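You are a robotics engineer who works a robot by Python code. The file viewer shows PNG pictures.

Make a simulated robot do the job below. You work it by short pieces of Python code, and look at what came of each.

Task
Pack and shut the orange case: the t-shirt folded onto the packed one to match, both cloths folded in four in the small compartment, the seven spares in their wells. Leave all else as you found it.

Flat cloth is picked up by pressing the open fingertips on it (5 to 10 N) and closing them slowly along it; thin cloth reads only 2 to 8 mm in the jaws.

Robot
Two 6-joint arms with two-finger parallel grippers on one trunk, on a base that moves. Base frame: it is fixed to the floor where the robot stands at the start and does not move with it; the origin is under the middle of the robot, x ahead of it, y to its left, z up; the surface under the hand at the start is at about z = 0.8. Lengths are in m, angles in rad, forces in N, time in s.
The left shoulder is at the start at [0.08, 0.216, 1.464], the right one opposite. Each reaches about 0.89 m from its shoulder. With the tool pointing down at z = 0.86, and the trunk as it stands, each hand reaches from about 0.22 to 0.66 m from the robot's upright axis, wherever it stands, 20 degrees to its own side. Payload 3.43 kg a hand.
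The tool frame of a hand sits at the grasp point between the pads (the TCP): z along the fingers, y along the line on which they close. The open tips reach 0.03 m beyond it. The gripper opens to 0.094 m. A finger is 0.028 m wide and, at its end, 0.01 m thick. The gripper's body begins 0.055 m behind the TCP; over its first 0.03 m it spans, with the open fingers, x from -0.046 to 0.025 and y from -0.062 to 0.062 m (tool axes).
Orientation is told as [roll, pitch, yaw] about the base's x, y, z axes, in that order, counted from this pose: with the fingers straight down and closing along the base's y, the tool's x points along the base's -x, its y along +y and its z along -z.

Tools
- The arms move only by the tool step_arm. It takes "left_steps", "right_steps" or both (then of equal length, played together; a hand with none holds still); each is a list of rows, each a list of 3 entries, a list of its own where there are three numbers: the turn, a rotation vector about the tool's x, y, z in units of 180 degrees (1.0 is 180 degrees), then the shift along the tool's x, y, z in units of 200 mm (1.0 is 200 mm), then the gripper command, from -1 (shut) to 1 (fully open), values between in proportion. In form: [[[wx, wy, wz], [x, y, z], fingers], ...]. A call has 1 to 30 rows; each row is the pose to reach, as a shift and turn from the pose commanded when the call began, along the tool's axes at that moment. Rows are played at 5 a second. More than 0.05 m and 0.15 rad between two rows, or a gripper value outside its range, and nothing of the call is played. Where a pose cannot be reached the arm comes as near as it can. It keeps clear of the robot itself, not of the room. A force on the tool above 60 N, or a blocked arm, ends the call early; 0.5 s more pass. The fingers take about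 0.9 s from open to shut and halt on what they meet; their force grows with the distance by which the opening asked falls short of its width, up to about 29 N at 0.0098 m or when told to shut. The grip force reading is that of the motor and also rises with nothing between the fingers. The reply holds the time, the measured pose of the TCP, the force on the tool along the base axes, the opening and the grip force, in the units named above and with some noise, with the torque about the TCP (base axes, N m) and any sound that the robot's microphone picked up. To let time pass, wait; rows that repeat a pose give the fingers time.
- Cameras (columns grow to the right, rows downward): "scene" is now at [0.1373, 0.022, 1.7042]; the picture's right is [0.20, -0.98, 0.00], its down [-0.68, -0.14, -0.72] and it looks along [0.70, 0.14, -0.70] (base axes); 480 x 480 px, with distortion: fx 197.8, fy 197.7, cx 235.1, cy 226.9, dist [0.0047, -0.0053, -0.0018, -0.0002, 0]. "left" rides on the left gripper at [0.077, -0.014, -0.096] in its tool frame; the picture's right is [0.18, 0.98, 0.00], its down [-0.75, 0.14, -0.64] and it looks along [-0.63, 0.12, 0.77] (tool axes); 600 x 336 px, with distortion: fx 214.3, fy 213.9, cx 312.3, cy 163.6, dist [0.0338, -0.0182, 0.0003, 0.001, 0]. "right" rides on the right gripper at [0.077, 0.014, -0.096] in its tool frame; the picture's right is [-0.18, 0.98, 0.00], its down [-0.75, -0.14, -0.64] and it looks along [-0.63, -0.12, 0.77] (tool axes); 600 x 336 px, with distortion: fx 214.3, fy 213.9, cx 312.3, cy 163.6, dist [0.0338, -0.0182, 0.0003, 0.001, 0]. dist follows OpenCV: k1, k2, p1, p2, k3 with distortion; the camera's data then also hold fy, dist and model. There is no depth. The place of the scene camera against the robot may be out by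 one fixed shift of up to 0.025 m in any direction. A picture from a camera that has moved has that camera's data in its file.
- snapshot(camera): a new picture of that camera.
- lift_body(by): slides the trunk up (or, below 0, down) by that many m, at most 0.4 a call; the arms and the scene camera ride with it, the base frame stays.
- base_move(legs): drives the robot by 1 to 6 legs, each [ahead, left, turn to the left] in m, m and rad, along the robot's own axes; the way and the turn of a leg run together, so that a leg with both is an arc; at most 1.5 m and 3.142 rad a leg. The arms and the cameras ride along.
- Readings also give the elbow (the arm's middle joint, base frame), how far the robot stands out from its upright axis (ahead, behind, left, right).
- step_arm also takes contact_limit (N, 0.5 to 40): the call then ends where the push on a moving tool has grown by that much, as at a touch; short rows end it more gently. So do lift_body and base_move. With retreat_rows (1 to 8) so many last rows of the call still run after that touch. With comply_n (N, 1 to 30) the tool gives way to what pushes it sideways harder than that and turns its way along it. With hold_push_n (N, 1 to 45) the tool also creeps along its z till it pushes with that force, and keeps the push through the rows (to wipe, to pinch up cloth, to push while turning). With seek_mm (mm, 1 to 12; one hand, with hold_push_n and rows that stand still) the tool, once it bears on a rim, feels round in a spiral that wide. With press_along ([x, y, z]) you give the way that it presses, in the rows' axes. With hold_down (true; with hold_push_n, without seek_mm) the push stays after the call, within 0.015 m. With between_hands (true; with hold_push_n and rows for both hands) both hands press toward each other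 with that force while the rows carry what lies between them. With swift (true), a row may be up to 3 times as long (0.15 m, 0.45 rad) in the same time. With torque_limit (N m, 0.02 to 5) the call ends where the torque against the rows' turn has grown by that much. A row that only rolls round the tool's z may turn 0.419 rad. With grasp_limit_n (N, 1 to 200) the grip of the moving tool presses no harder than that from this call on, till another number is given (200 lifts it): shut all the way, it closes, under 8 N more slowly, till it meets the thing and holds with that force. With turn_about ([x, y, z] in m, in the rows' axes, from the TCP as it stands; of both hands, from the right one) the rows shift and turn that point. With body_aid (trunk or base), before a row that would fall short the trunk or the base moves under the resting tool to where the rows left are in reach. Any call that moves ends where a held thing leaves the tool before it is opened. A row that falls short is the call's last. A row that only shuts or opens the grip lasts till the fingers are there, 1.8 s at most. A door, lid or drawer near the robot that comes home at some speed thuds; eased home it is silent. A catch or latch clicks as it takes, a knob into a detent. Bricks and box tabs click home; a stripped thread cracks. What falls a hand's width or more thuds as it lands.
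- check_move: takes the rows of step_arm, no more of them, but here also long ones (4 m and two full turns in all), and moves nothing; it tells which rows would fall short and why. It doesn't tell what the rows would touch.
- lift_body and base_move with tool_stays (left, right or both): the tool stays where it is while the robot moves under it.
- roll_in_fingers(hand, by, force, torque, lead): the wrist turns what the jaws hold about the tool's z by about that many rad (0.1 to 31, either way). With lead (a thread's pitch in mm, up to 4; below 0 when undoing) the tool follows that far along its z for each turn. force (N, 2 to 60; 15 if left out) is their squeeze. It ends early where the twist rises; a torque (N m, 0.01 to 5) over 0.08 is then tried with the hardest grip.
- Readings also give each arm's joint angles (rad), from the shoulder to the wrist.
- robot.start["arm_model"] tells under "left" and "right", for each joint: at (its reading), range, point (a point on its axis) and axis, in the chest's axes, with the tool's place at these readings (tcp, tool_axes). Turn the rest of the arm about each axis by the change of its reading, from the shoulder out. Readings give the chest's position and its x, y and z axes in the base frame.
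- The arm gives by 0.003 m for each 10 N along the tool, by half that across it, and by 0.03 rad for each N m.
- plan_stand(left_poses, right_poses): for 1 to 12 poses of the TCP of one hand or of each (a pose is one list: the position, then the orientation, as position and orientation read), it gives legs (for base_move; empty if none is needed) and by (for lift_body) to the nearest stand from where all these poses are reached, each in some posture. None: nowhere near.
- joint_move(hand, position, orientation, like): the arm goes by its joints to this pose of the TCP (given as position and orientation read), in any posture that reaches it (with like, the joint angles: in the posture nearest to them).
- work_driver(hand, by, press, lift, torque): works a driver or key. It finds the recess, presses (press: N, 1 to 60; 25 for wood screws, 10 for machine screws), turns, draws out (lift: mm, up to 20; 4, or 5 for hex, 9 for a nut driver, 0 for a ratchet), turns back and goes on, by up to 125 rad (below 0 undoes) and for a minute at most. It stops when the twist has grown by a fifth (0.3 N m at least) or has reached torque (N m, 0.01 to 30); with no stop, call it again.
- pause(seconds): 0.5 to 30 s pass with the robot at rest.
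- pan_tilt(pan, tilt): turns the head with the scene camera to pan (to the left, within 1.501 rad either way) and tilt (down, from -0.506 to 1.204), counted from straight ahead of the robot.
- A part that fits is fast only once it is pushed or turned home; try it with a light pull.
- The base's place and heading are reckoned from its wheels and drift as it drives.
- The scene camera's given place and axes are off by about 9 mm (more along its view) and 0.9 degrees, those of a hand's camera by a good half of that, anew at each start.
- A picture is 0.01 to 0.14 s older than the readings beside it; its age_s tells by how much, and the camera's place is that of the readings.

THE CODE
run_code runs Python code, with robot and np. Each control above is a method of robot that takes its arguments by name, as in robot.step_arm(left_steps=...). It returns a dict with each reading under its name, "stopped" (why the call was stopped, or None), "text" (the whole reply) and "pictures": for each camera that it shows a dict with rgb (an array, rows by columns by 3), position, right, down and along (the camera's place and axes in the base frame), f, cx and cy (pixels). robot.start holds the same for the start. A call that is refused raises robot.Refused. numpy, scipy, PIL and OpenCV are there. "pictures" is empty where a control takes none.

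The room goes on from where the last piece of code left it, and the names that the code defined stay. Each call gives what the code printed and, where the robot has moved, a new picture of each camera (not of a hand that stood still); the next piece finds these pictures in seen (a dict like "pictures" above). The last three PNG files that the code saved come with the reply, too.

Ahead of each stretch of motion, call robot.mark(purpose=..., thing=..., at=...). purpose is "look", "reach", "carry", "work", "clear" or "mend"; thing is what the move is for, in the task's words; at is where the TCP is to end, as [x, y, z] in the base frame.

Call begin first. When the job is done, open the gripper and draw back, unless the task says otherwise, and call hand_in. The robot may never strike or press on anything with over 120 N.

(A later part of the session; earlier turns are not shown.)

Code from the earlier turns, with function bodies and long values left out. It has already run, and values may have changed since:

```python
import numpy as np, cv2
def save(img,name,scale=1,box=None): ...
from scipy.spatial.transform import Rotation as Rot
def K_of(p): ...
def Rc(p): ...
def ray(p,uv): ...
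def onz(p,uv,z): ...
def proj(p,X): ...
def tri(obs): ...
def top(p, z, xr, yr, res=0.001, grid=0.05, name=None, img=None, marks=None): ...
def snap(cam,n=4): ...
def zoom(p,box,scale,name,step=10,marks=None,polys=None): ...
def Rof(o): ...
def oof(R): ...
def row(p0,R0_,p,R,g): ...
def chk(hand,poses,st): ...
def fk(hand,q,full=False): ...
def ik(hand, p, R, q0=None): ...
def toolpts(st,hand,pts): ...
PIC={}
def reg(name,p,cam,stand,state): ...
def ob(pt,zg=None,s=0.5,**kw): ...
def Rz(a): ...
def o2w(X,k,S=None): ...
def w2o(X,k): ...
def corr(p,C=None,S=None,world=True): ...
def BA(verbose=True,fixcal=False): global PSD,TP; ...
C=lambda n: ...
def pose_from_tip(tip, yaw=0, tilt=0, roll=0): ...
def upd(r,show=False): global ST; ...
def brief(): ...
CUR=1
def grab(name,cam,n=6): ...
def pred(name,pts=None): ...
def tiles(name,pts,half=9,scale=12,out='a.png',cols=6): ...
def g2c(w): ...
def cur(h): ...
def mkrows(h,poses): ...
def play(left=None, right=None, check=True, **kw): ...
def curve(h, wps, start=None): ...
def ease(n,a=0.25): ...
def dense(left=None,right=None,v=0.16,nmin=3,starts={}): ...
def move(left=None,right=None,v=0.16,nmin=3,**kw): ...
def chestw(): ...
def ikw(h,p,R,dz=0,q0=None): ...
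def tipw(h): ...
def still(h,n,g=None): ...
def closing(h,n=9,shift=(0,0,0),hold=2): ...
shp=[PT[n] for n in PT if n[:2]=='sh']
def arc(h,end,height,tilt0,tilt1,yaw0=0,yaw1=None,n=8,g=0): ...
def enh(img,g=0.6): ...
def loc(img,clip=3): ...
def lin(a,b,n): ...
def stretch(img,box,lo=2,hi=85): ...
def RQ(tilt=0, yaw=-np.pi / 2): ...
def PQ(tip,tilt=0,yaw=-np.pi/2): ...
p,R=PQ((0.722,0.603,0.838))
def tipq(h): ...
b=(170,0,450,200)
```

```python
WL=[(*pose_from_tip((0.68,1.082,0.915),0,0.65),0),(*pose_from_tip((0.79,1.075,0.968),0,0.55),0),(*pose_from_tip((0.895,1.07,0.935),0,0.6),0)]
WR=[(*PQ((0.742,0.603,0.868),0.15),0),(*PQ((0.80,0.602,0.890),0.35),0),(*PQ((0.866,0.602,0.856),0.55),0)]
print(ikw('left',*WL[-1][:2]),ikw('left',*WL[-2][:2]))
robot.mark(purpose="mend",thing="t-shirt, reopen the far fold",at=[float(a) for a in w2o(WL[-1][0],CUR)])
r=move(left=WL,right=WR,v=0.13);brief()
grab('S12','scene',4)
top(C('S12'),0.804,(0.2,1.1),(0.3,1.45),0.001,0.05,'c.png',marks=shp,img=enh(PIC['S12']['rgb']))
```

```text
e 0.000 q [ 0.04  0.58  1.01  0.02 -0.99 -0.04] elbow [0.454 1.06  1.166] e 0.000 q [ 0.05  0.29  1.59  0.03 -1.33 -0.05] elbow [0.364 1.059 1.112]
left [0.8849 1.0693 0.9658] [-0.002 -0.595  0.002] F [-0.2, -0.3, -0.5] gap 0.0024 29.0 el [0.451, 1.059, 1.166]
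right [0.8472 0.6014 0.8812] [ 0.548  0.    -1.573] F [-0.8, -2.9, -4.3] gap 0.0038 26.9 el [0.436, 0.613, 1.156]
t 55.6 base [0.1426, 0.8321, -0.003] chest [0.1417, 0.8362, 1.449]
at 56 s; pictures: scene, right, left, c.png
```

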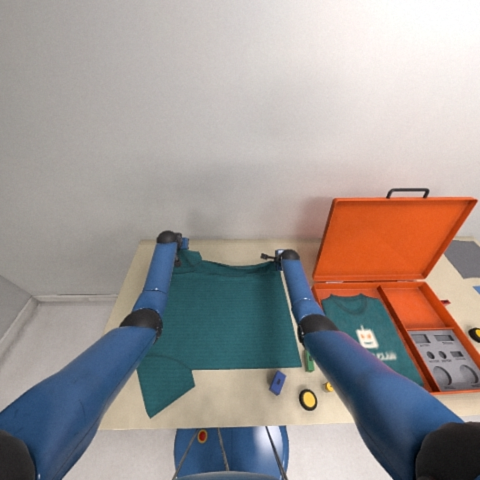

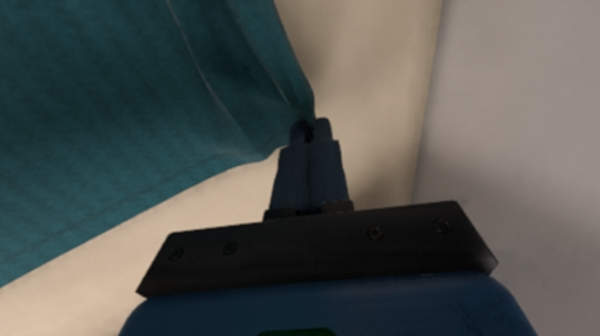

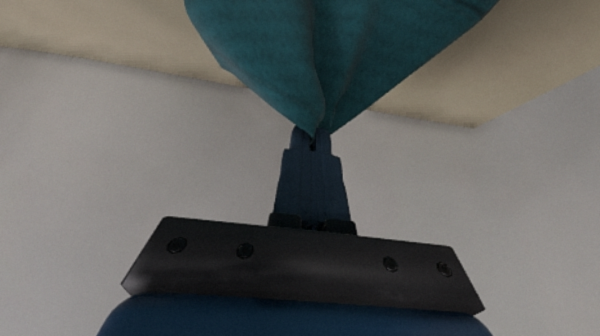

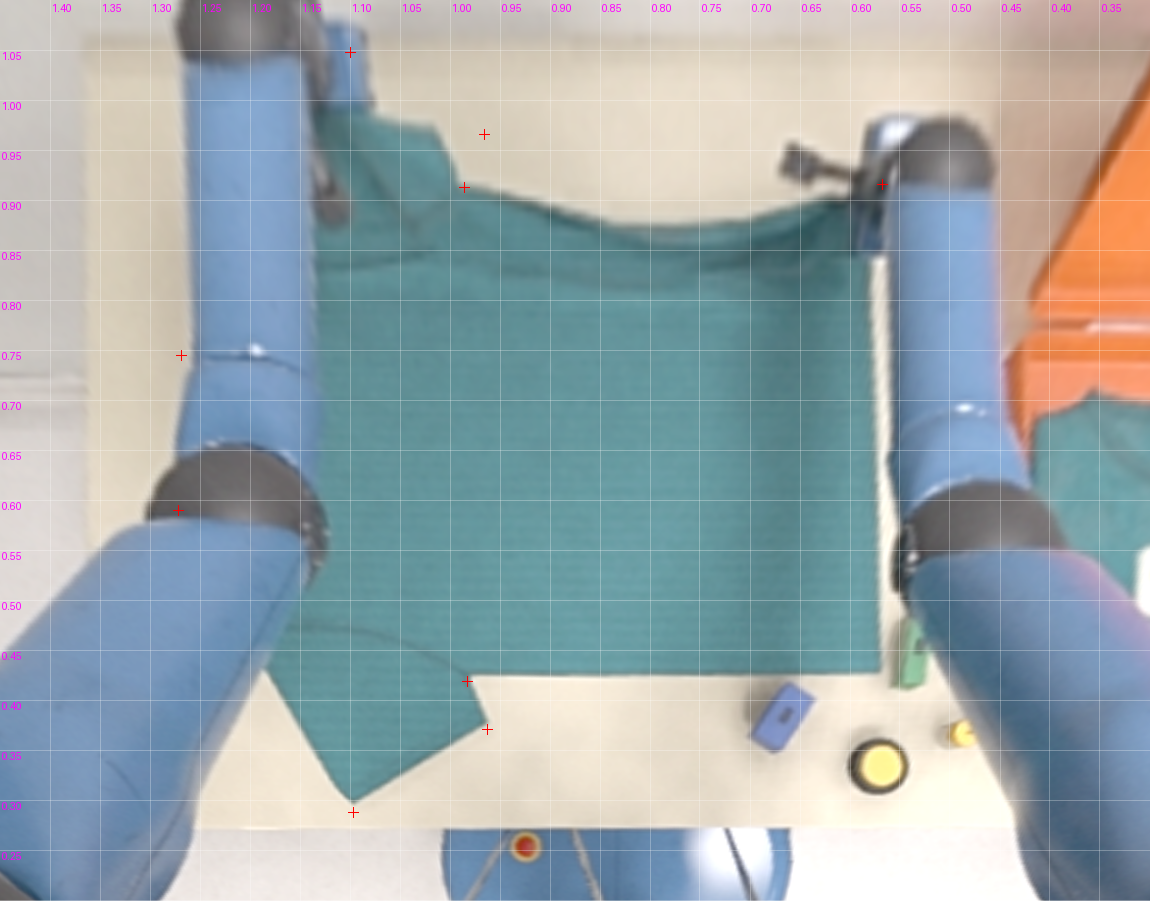

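```python
WL=[(*pose_from_tip((0.81,1.075,0.945),0,0.65),0),(*pose_from_tip((0.725,1.08,0.905),0,0.75),0),(*pose_from_tip((0.672,1.083,0.832),0,0.8),0)]
WR=[(*PQ((0.815,0.596,0.878),0.55),0),(*PQ((0.768,0.593,0.858),0.55),0),(*PQ((0.741,0.592,0.818),0.55),0)]
robot.mark(purpose="work",thing="t-shirt, fold the far side in",at=[float(a) for a in w2o(WL[-1][0],CUR)])
r=move(left=WL,right=WR,v=0.12);brief()
grab('S13','scene',6)
top(C('S13'),0.806,(0.2,1.0),(0.3,1.45),0.001,0.05,'c.png',marks=shp,img=enh(PIC['S13']['rgb']))
save(enh(snap('left',3)['rgb']),'a.png',2,(0,0,600,220));save(enh(snap('right',3)['rgb']),'b.png',2,(0,0,600,220))
```

```text
left [0.6546 1.0836 0.8607] [ 0.005 -0.803  0.   ] F [0.5, 0.6, 0.1] gap 0.0024 29.1 el [0.2, 1.049, 1.086]
right [0.722  0.5927 0.8442] [ 0.548  0.002 -1.573] F [-0.1, -4.6, -1.6] gap 0.0038 26.8 el [0.305, 0.6139, 1.095]
t 59.2 base [0.1426, 0.8321, -0.003] chest [0.1413, 0.8362, 1.449]
at 59 s; pictures: scene, right, left, c.png, a.png, b.png
```

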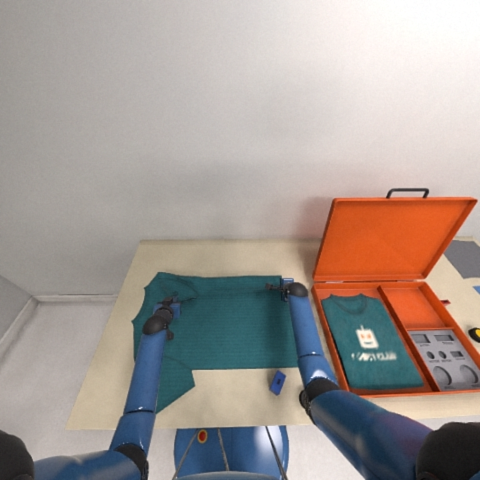

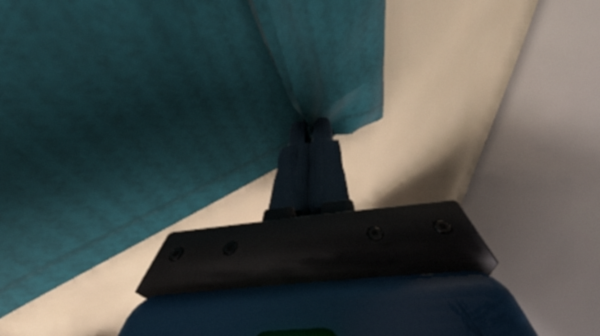

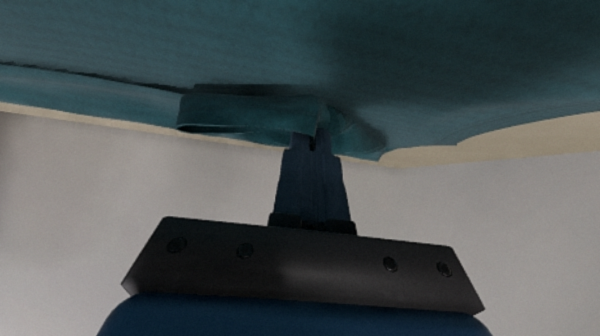

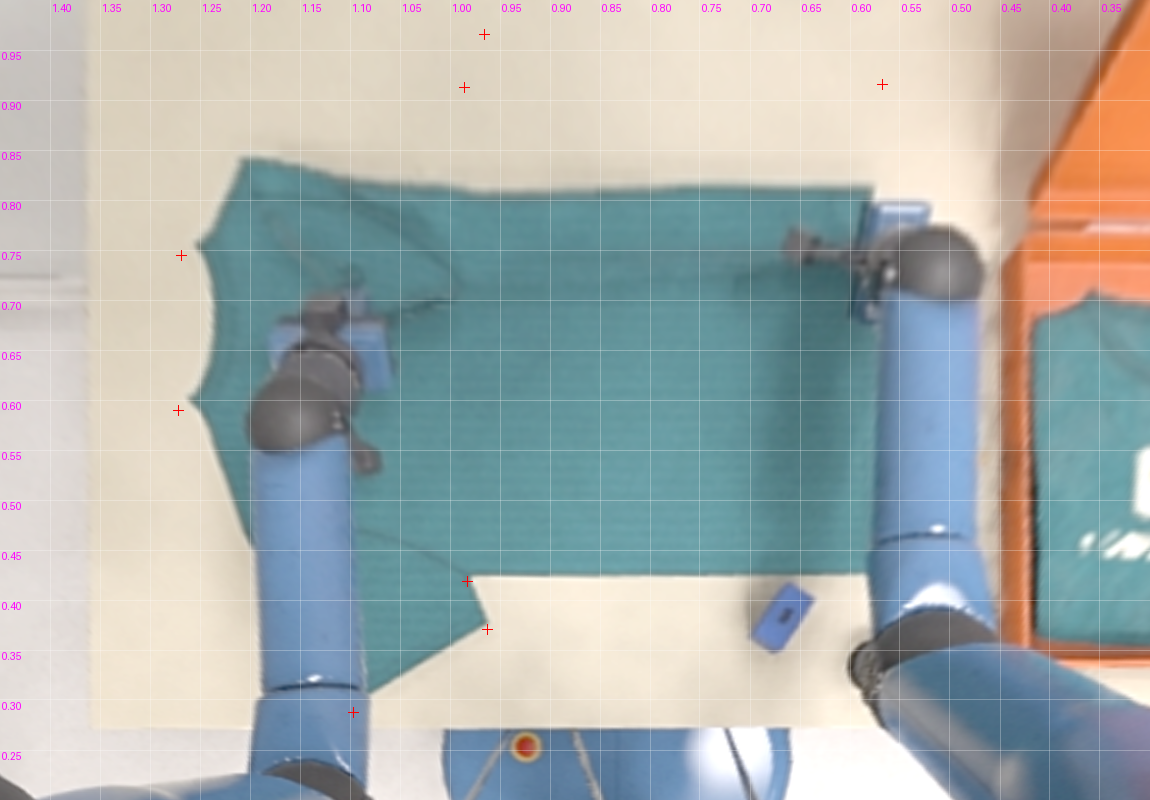

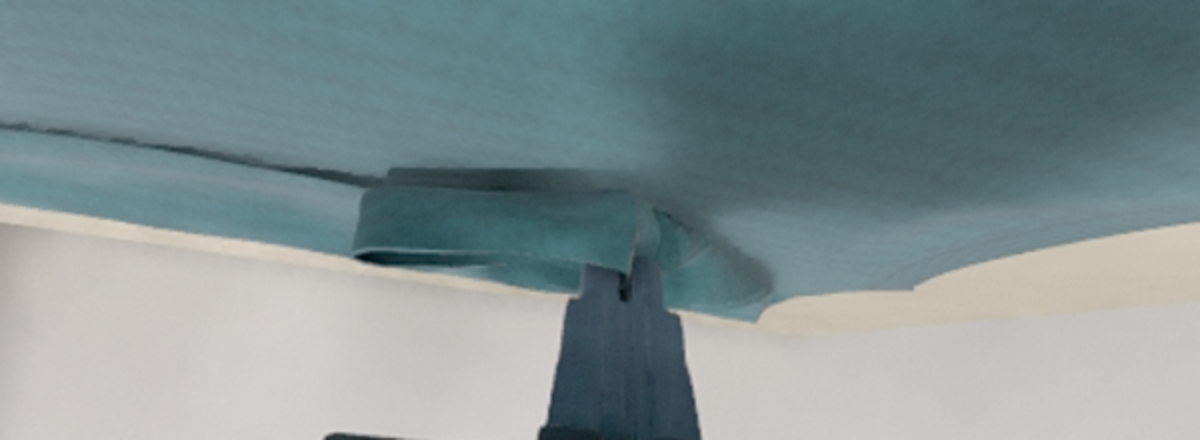

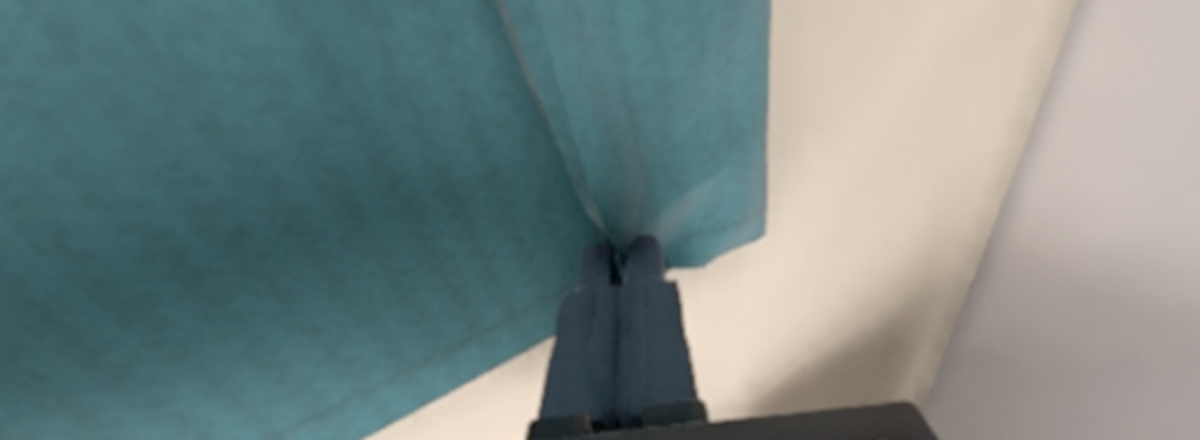

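```python
WL=[(*pose_from_tip((0.657,1.048,0.824),0,0.8),0)]
WR=[(*PQ((0.738,0.592,0.812),0.55),0)]
r=move(left=WL,right=WR,v=0.05);brief()
grab('S13','scene',6)
top(C('S13'),0.806,(0.2,1.0),(0.3,1.45),0.001,0.05,'c.png',marks=shp,img=enh(PIC['S13']['rgb']))
```

```text
left [0.6403 1.0484 0.8532] [-0.005 -0.803  0.   ] F [0.5, 0.4, -1.3] gap 0.0024 29.4 el [0.186, 1.052, 1.087]
right [0.7183 0.5918 0.8381] [ 0.555  0.    -1.564] F [-0.6, -4.0, -1.6] gap 0.0038 26.1 el [0.302, 0.614, 1.094]
t 60.6 base [0.1426, 0.8321, -0.003] chest [0.1412, 0.8362, 1.449]
at 61 s; pictures: scene, right, left, c.png
```

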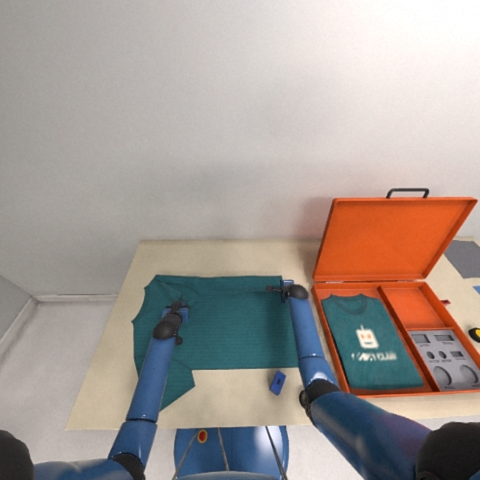

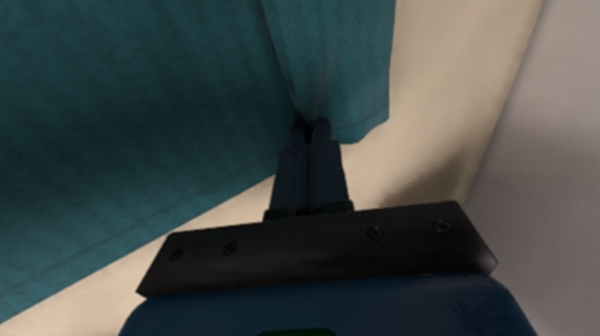

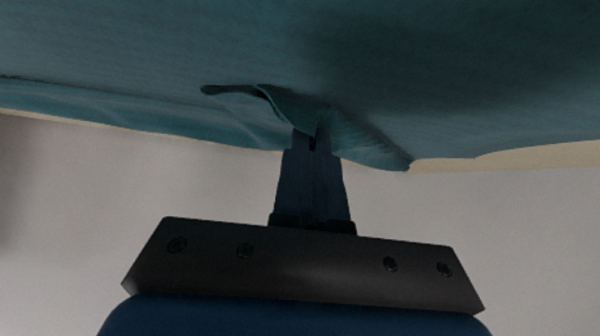

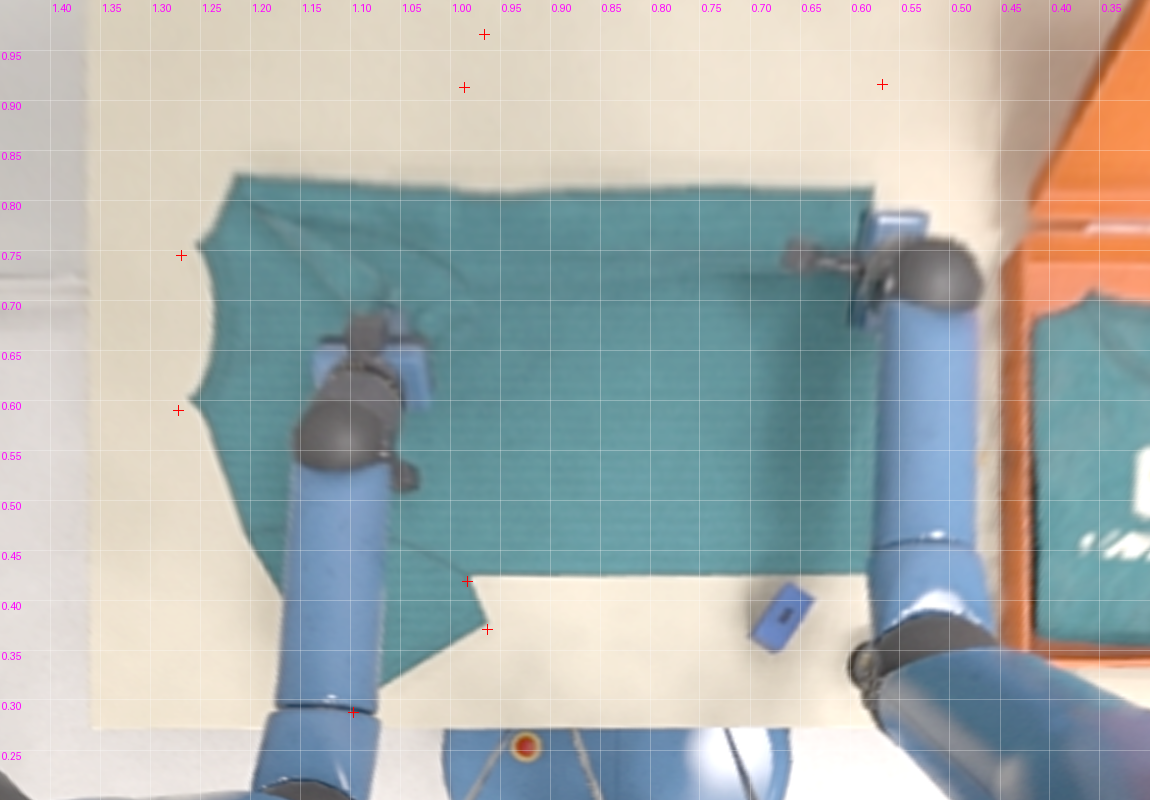

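```python
d=dense([(*pose_from_tip((0.651,1.038,0.821),0,0.8),0)],[(*PQ((0.737,0.592,0.812),0.55),0.012)],v=0.05,nmin=2)
d['left']+=[(*pose_from_tip((0.651,1.038,0.821),0,0.8),0.025)]*2+[(*pose_from_tip(t,0,0.8),0.025) for t in lin((0.651,1.038,0.821),(0.615,1.03,0.822),3)]
d['right']+=[(*PQ((0.735,0.592,0.815),0.5),0.018)]*2+[(*PQ(t,0.45),0.018) for t in lin((0.735,0.592,0.815),(0.695,0.592,0.817),3)]
yawL=-1.03
hL=PQ((0.340,1.050,0.84),0,yawL);hR=PQ((0.437,0.592,0.84))
e=dense([(*pose_from_tip((0.57,1.035,0.87),-0.15,0.6),0.042),(*PQ((0.40,1.048,0.88),0.1,-0.85),0.042),(*hL,0.042)],
        [(*PQ((0.66,0.594,0.86),0.35),0.042),(*PQ((0.48,0.597,0.875),0.05),0.042),(*hR,0.042)],v=0.2,starts={h:d[h][-1] for h in d})
for h in d:d[h]+=e[h]
print(len(d['left']),ikw('left',*hL),ikw('right',*hR))
robot.mark(purpose="reach",thing="t-shirt, near sleeve and hem corner",at=[float(a) for a in w2o(hL[0],CUR)])
r=play(**d);brief()
grab('S14','scene',8);grab('L14','left',4);grab('R14','right',4)
top(C('S14'),0.806,(0.2,1.0),(0.3,1.45),0.001,0.05,'c.png',marks=shp,img=enh(PIC['S14']['rgb']))
top(C('L14'),0.803,(0.24,0.48),(0.9,1.16),0.0004,0.02,'a.png',img=enh(PIC['L14']['rgb']))
top(C('R14'),0.803,(0.34,0.56),(0.48,0.70),0.0004,0.02,'b.png',img=enh(PIC['R14']['rgb']))
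```

```text
19 e 0.000 q [-0.02 -0.68  2.15 -0.   -1.47 -1.01] elbow [0.028 1.057 1.144] e 0.000 q [ 0.13 -0.39  2.   -0.   -1.61  1.44] elbow [0.121 0.635 1.1  ]
left [0.3358 1.048  0.871 ] [ 0.     0.002 -1.021] F [-0.4, -1.8, -1.1] gap 0.0424 0.1 el [0.024, 1.058, 1.144]
right [0.4333 0.5911 0.8709] [ 0.    -0.002 -1.569] F [-0.8, -3.2, -2.9] gap 0.0419 0.1 el [0.117, 0.634, 1.1]
t 65.3 base [0.1426, 0.8321, -0.003] chest [0.1411, 0.8362, 1.449]
at 65 s; pictures: scene, right, left, c.png, a.png, b.png
```

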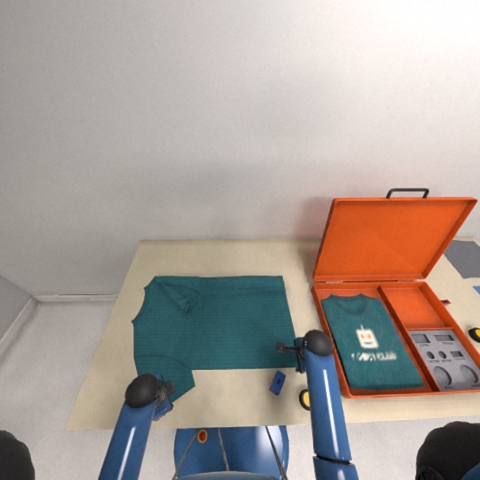

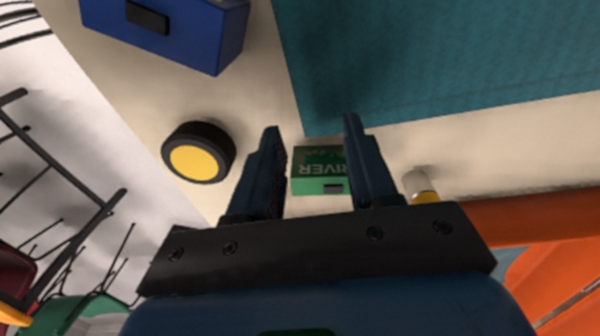

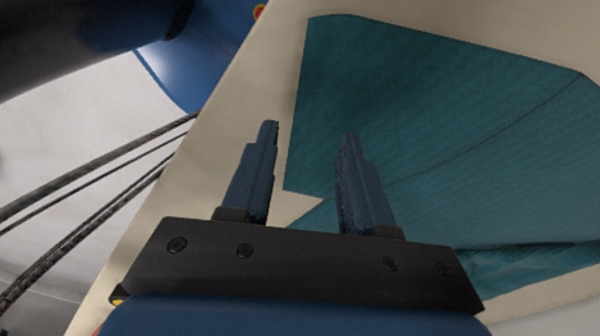

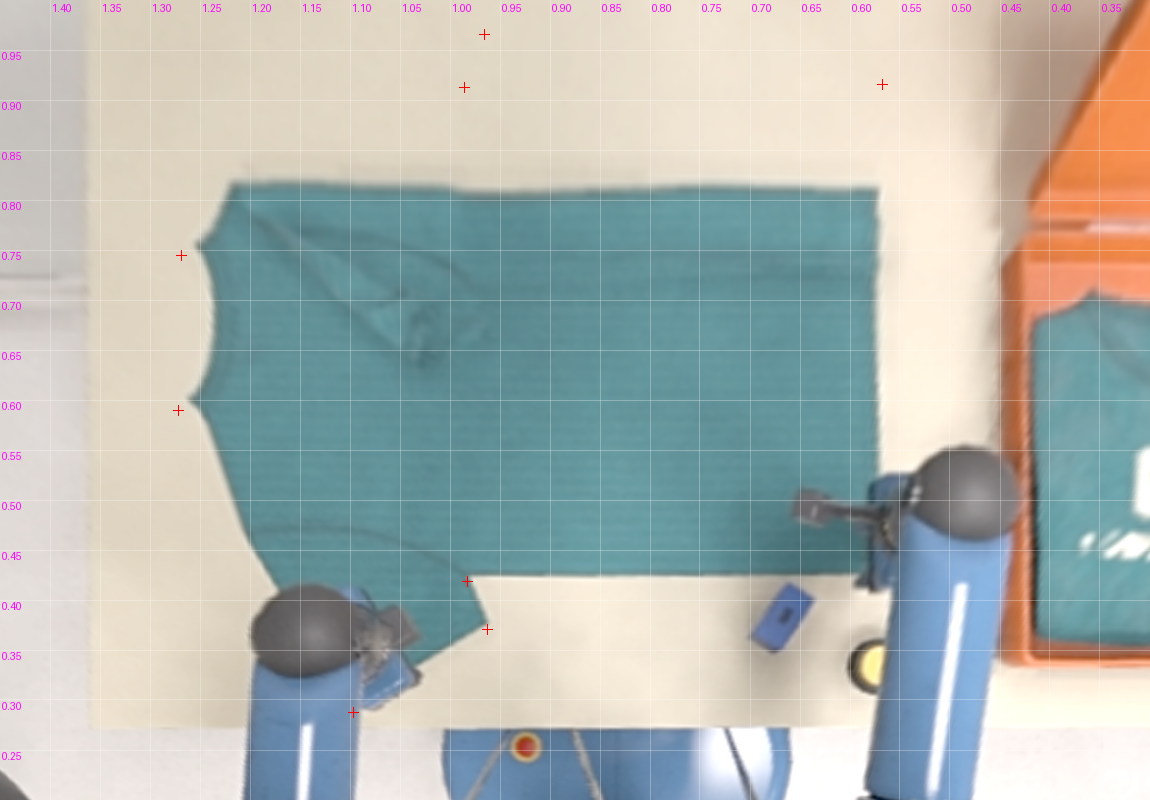

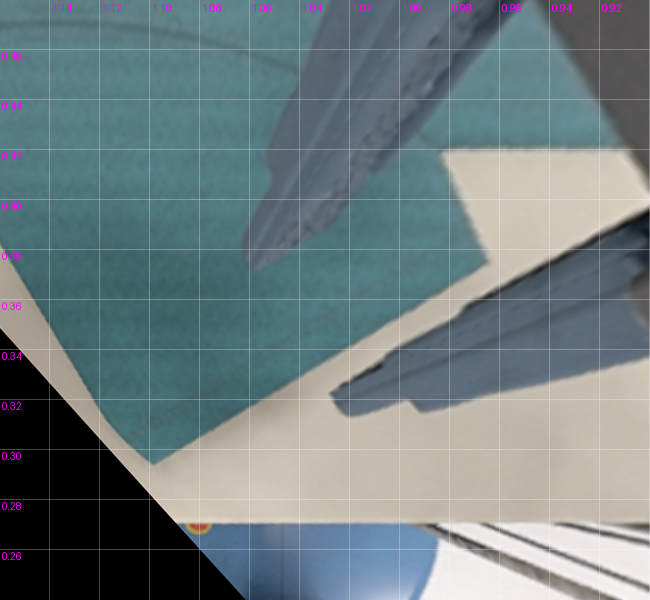

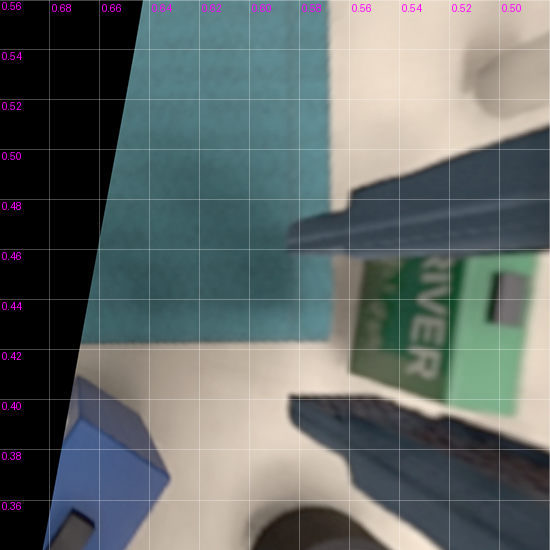

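```python
save(enh(PIC['L14']['rgb'],0.7),'a.png',3,(0,0,300,336));save(enh(PIC['R14']['rgb'],0.7),'b.png',3,(0,0,300,336))
save(enh(PIC['S14']['rgb'],0.8),'c.png',6,(150,400,320,480))
q=C('R14');print(q['position'],ray(q,[(20,95),(122,192),(20,250),(90,310),(20,30)]))
q=C('L14');print(q['position'],ray(q,[(195,116),(2,215),(165,170),(2,305)]))
```

```text
[0.4488 0.6707 0.9675] [[-0.8218 -0.079  -0.5643]
 [-0.744  -0.427  -0.514 ]
 [-0.8719 -0.3937 -0.2912]
 [-0.769  -0.603  -0.2121]
 [-0.7641  0.0589 -0.6424]]
[0.2852 1.1118 0.9647] [[-0.0753 -0.6108 -0.7882]
 [-0.2994 -0.8897 -0.3448]
 [-0.0494 -0.78   -0.6239]
 [-0.1762 -0.9695 -0.1702]]
at 65 s; pictures: a.png, b.png, c.png
```

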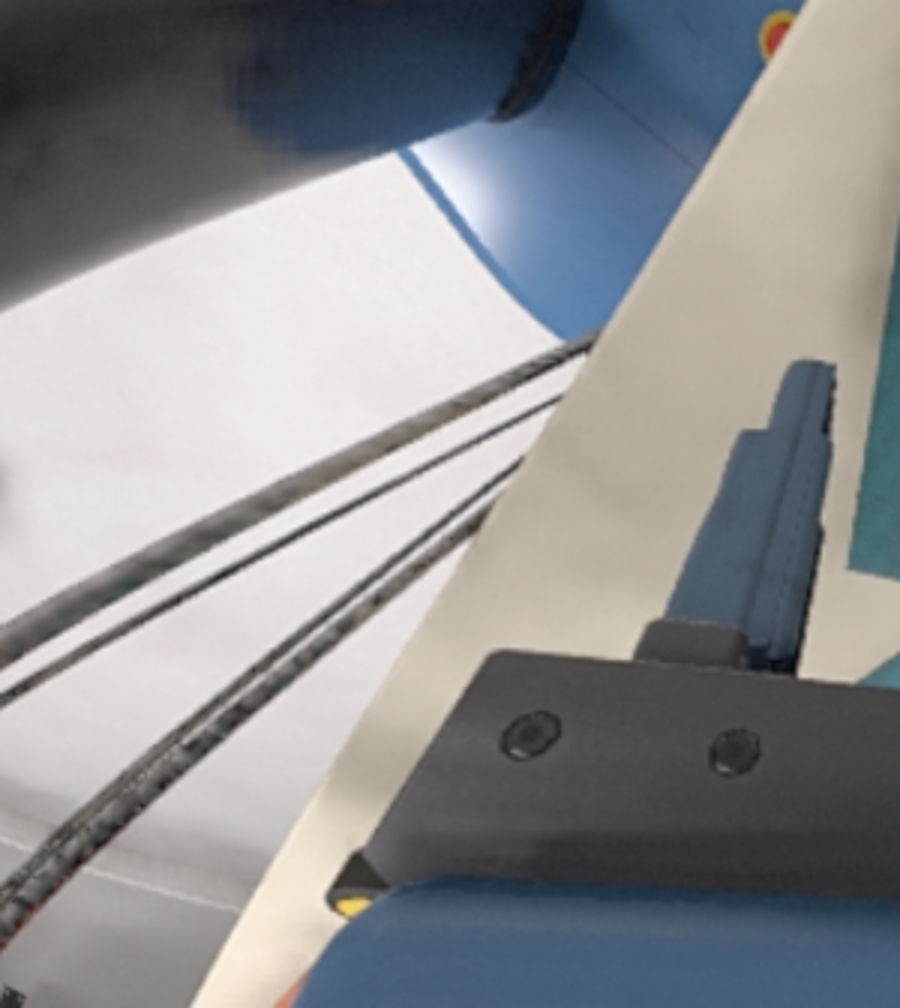

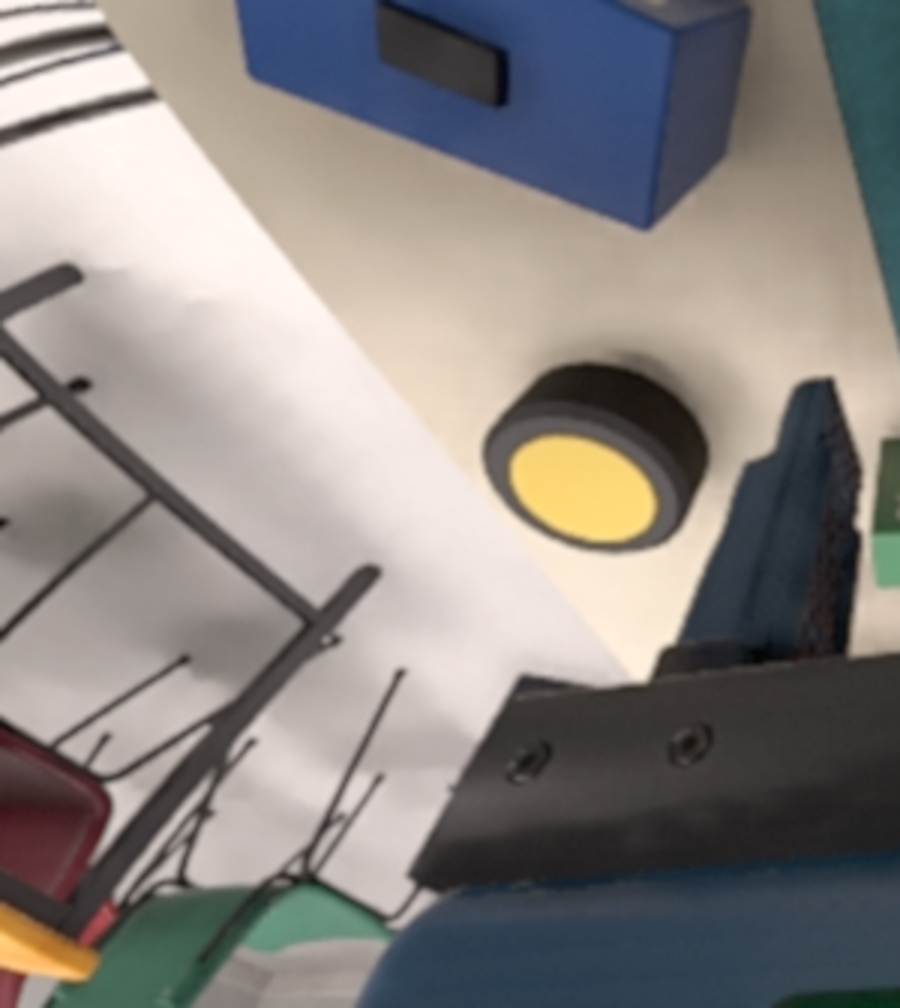

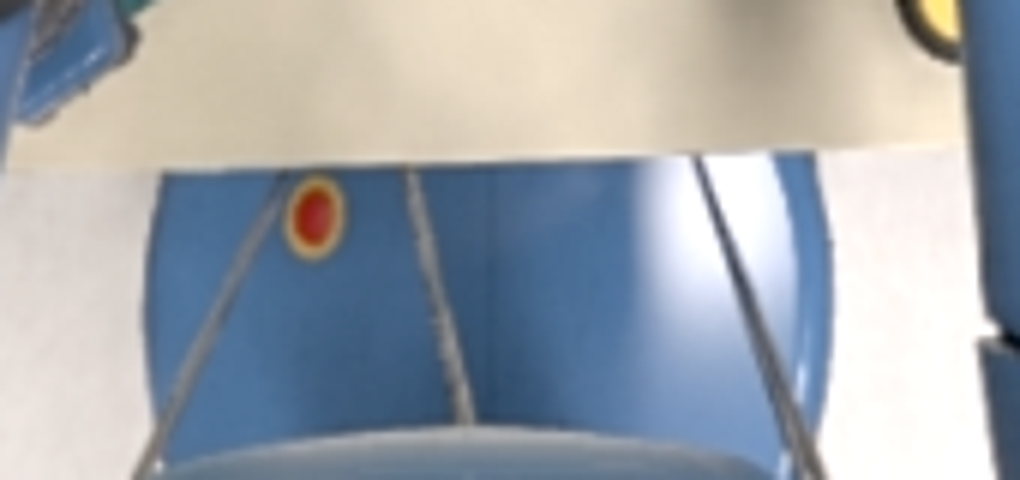

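```python
def PY(tip,yaw,a=0,b=0):
    # yaw about z; a: roll about tool x (a<0: the -y finger lower / fingers lean to tool +y); b: pitch about tool y
    R=Rof([0,0,yaw])@Rot.from_rotvec([a,0,0]).as_matrix()@Rot.from_rotvec([0,b,0]).as_matrix();return np.array(tip,float)-0.0305*R[:,2],R
gL=PY((0.336,1.051,0.805),yawL,-0.05);gR=PY((0.435,0.589,0.805),-np.pi/2,-0.05)
print(gR[1][:,1],gL[1][:,1])
r=move(left=[(*gL,0.042)],right=[(*gR,0.042)],v=0.07);brief()
robot.mark(purpose="work",thing="t-shirt, pinch near sleeve and hem corner",at=[float(a) for a in w2o(gL[0],CUR)])
r=play(left=still('left',4),right=still('right',4),hold_push_n=6);brief();print(tipq('left'),tipq('right'))
r=play(left=closing('left',8,shift=0.019*np.array([0.857,0.515,0])),right=closing('right',8,shift=(0.019,0,0)),hold_push_n=6)
brief();print(tipq('left'),tipq('right'))
b=(150,0,470,200);save(enh(snap('left',3)['rgb']),'a.png',3,b);save(enh(snap('right',3)['rgb']),'b.png',3,b)
```

```text
[0.9988 0.     0.05  ] [0.8562 0.5142 0.05  ]
left [0.3313 1.0497 0.835 ] [ 0.049  0.002 -1.03 ] F [0.3, -1.7, -0.2] gap 0.0424 0.0 el [0.022, 1.066, 1.145]
right [0.4304 0.5893 0.8357] [ 0.045 -0.002 -1.569] F [-0.3, -3.5, -2.3] gap 0.0419 0.0 el [0.111, 0.637, 1.102]
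t 66.3 base [0.1426, 0.8321, -0.003] chest [0.1413, 0.8363, 1.449]
left [0.3308 1.0499 0.8314] [ 0.049  0.    -1.03 ] F [1.1, -1.4, 7.6] gap 0.0424 0.0 el [0.023, 1.066, 1.145]
right [0.4306 0.5889 0.8316] [ 0.047 -0.002 -1.569] F [-0.9, -3.3, 6.8] gap 0.0417 0.2 el [0.112, 0.637, 1.102]
t 67.2 base [0.1426, 0.8321, -0.003] chest [0.1398, 0.8365, 1.4493]
[0.3361 1.0514 0.8009] [0.4353 0.5894 0.8011]
left [0.3461 1.0594 0.832 ] [ 0.049  0.002 -1.031] F [-0.9, -2.3, 5.5] gap 0.0042 27.7 el [0.035, 1.048, 1.136]
right [0.4486 0.5885 0.8321] [ 0.047  0.    -1.569] F [-3.8, -4.5, 5.1] gap 0.0073 4.1 el [0.129, 0.634, 1.097]
t 69.4 base [0.1425, 0.8321, -0.003] chest [0.1396, 0.8365, 1.4489]
[0.3514 1.0609 0.8015] [0.4533 0.589  0.8016]
at 69 s; pictures: scene, right, left, a.png, b.png
```

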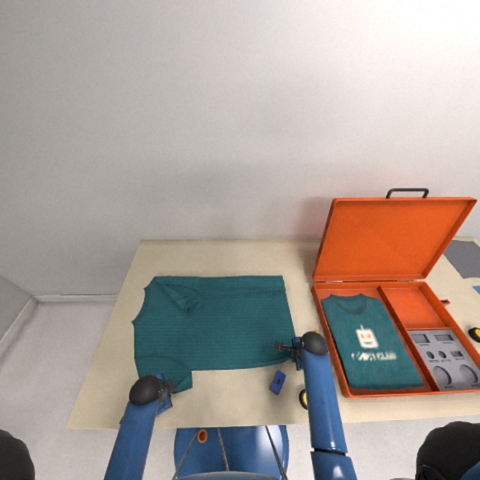

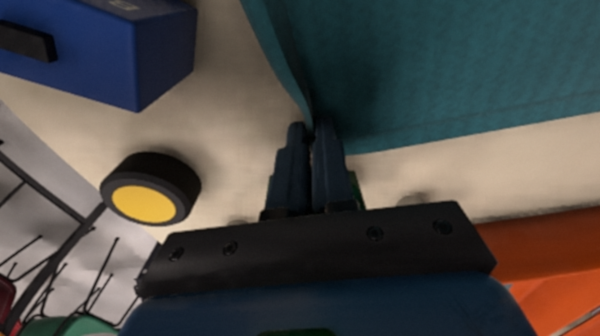

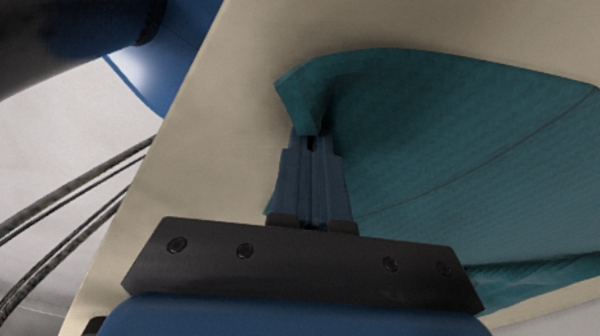

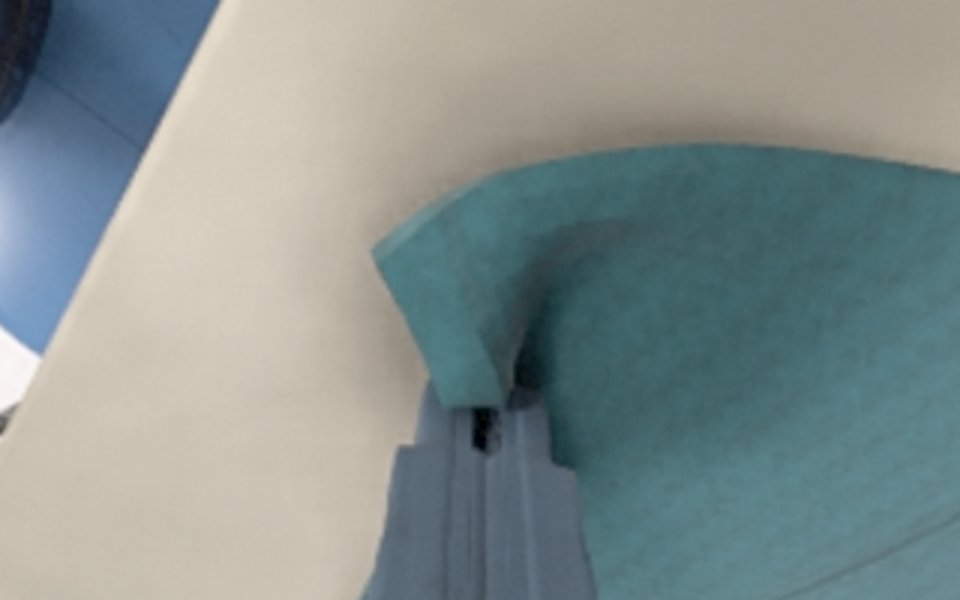

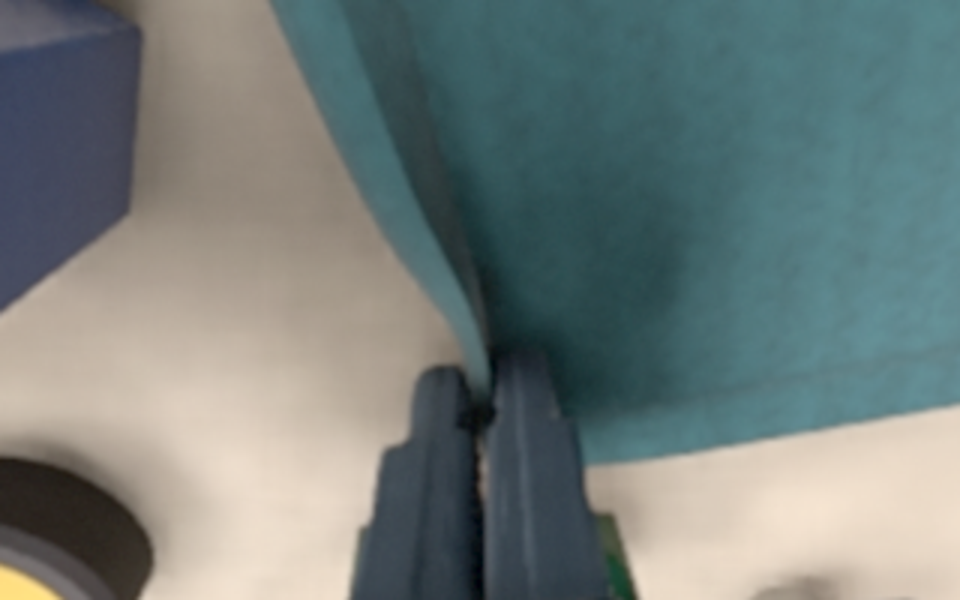

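```python
r=robot.snapshot(camera='right');print(r['text']);print(r.keys())
```

```text
taken
dict_keys(['stopped', 'text', 'taken', 'pictures'])
at 69 s; pictures: none, as the robot has not moved
```

```python
def arcQ(h,end,height,yaw0,yaw1,a0,a1,n=8,g=0,b0=0,b1=0,start=None):
    s=tipq(h) if start is None else np.array(start,float);end=np.array(end,float);W=[]
    for i in range(1,n+1):
        ph=np.pi*i/n;u=0.7*(1-np.cos(ph))/2+0.3*i/n
        t=s+(end-s)*u;t[2]+=height*np.sin(ph);k=(i/n)**1.5
        W.append((*PY(t,yaw0+(yaw1-yaw0)*i/n,a0+(a1-a0)*k,b0+(b1-b0)*k),g))
    return W
WL=arcQ('left',(0.680,1.058,0.828),0.125,yawL,-2.05,-0.05,0.25);WR=arcQ('right',(0.582,0.587,0.820),0.05,-np.pi/2,-np.pi/2,-0.05,0.5)
print(ikw('left',*WL[-1][:2]),ikw('left',*WL[3][:2]),ikw('right',*WR[-1][:2]))
d=dense(WL,WR,v=0.13)
for h in d:d[h]=still(h,1,0)+d[h]
robot.mark(purpose="work",thing="t-shirt, fold the near side in",at=[float(a) for a in w2o(WL[-1][0],CUR)])
r=play(**d);brief()
grab('S15','scene',6)
top(C('S15'),0.806,(0.2,1.0),(0.3,1.45),0.001,0.05,'c.png',marks=shp,img=enh(PIC['S15']['rgb']))
save(enh(snap('left',3)['rgb']),'a.png',2,(0,0,600,240));save(enh(snap('right',3)['rgb']),'b.png',2,(0,0,600,240))
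```

```text
e 0.000 q [-0.04  0.48  0.92 -0.11 -1.63 -2.  ] elbow [0.425 1.044 1.145] e 0.005 q [ 0.03 -0.12  2.08  0.   -2.01 -1.56] elbow [0.219 1.053 1.085] e 0.000 q [ 0.07  0.39  0.98 -0.04 -1.87  1.5 ] elbow [0.392 0.609 1.127]
NOT PLAYED: left hand would fall short: row 12, 13 (row 12: joint 5 at its end (1 is at the shoulder); short by 0.028 m and 0.07 rad; another posture of the arm reaches the last pose; with body_aid the robot looks for a place from which the rows are in reach)
left [0.3461 1.0594 0.832 ] [ 0.049  0.002 -1.031] F [-0.9, -2.3, 5.5] gap 0.0042 27.7 el [0.035, 1.048, 1.136]
right [0.4486 0.5885 0.8321] [ 0.047  0.    -1.569] F [-3.8, -4.5, 5.1] gap 0.0073 4.1 el [0.129, 0.634, 1.097]
t 69.4 base [0.1425, 0.8321, -0.003] chest [0.1396, 0.8365, 1.4489]
at 69 s; pictures: scene, c.png, a.png, b.png
```

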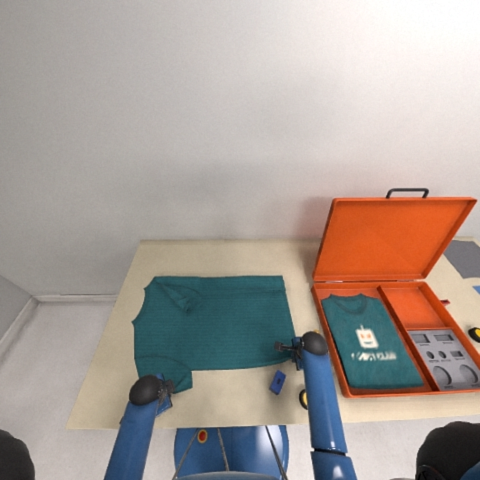

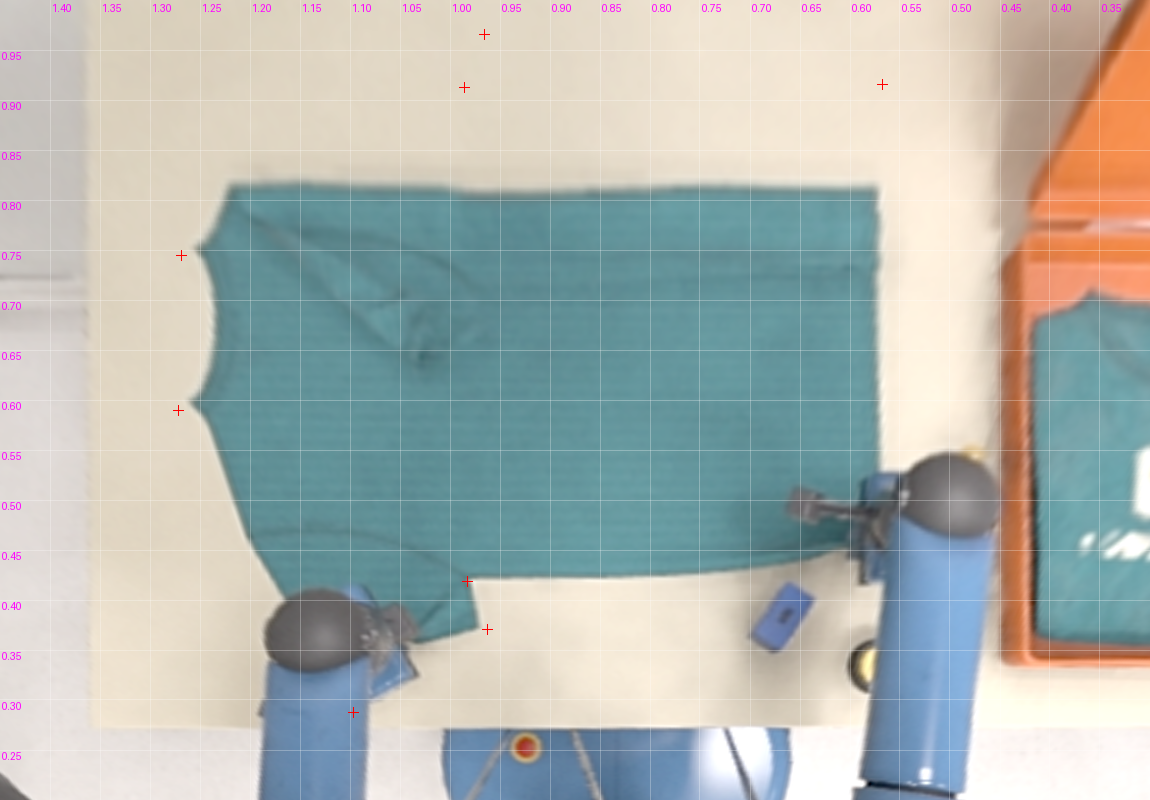

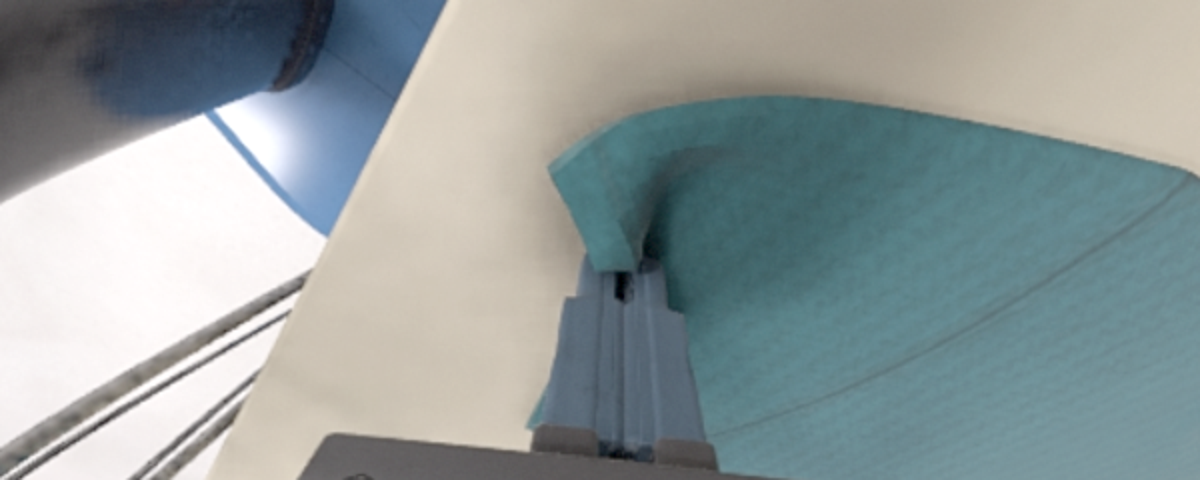

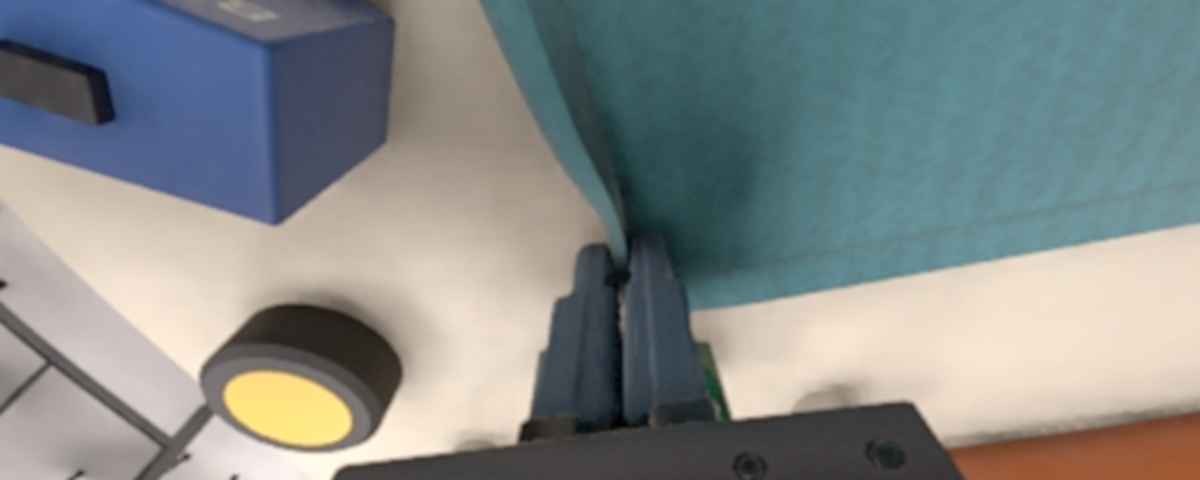

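```python
s=tipq('left');end=np.array((0.680,1.058,0.828));WL=[]
for i,a in zip(range(1,9),[-0.07,-0.1,-0.12,-0.12,-0.08,0.0,0.12,0.25]):
    ph=np.pi*i/8;u=0.7*(1-np.cos(ph))/2+0.3*i/8;t=s+(end-s)*u;t[2]+=0.122*np.sin(ph)
    WL.append((*PY(t,yawL+(-2.05-yawL)*i/8,a),0))
d=dense(WL,WR,v=0.13)
for h in d:d[h]=still(h,2,0)+d[h]
r=play(**d);brief()
if r:
  grab('S15','scene',6)
  top(C('S15'),0.806,(0.2,1.0),(0.3,1.45),0.001,0.05,'c.png',marks=shp,img=enh(PIC['S15']['rgb']))
  save(enh(snap('left',3)['rgb']),'a.png',2,(0,0,600,240));save(enh(snap('right',3)['rgb']),'b.png',2,(0,0,600,240))
```

```text
left [0.6846 1.0543 0.8571] [-0.248  0.    -2.051] F [0.1, -3.6, 1.7] gap 0.0041 27.0 el [0.422, 1.044, 1.145]
right [0.5948 0.5869 0.8436] [-0.496  0.002 -1.573] F [-1.5, -2.1, -2.2] gap 0.0043 29.2 el [0.39, 0.608, 1.127]
t 74.1 base [0.1426, 0.8321, -0.003] chest [0.1415, 0.8363, 1.449]
at 74 s; pictures: scene, right, left, c.png, a.png, b.png
```

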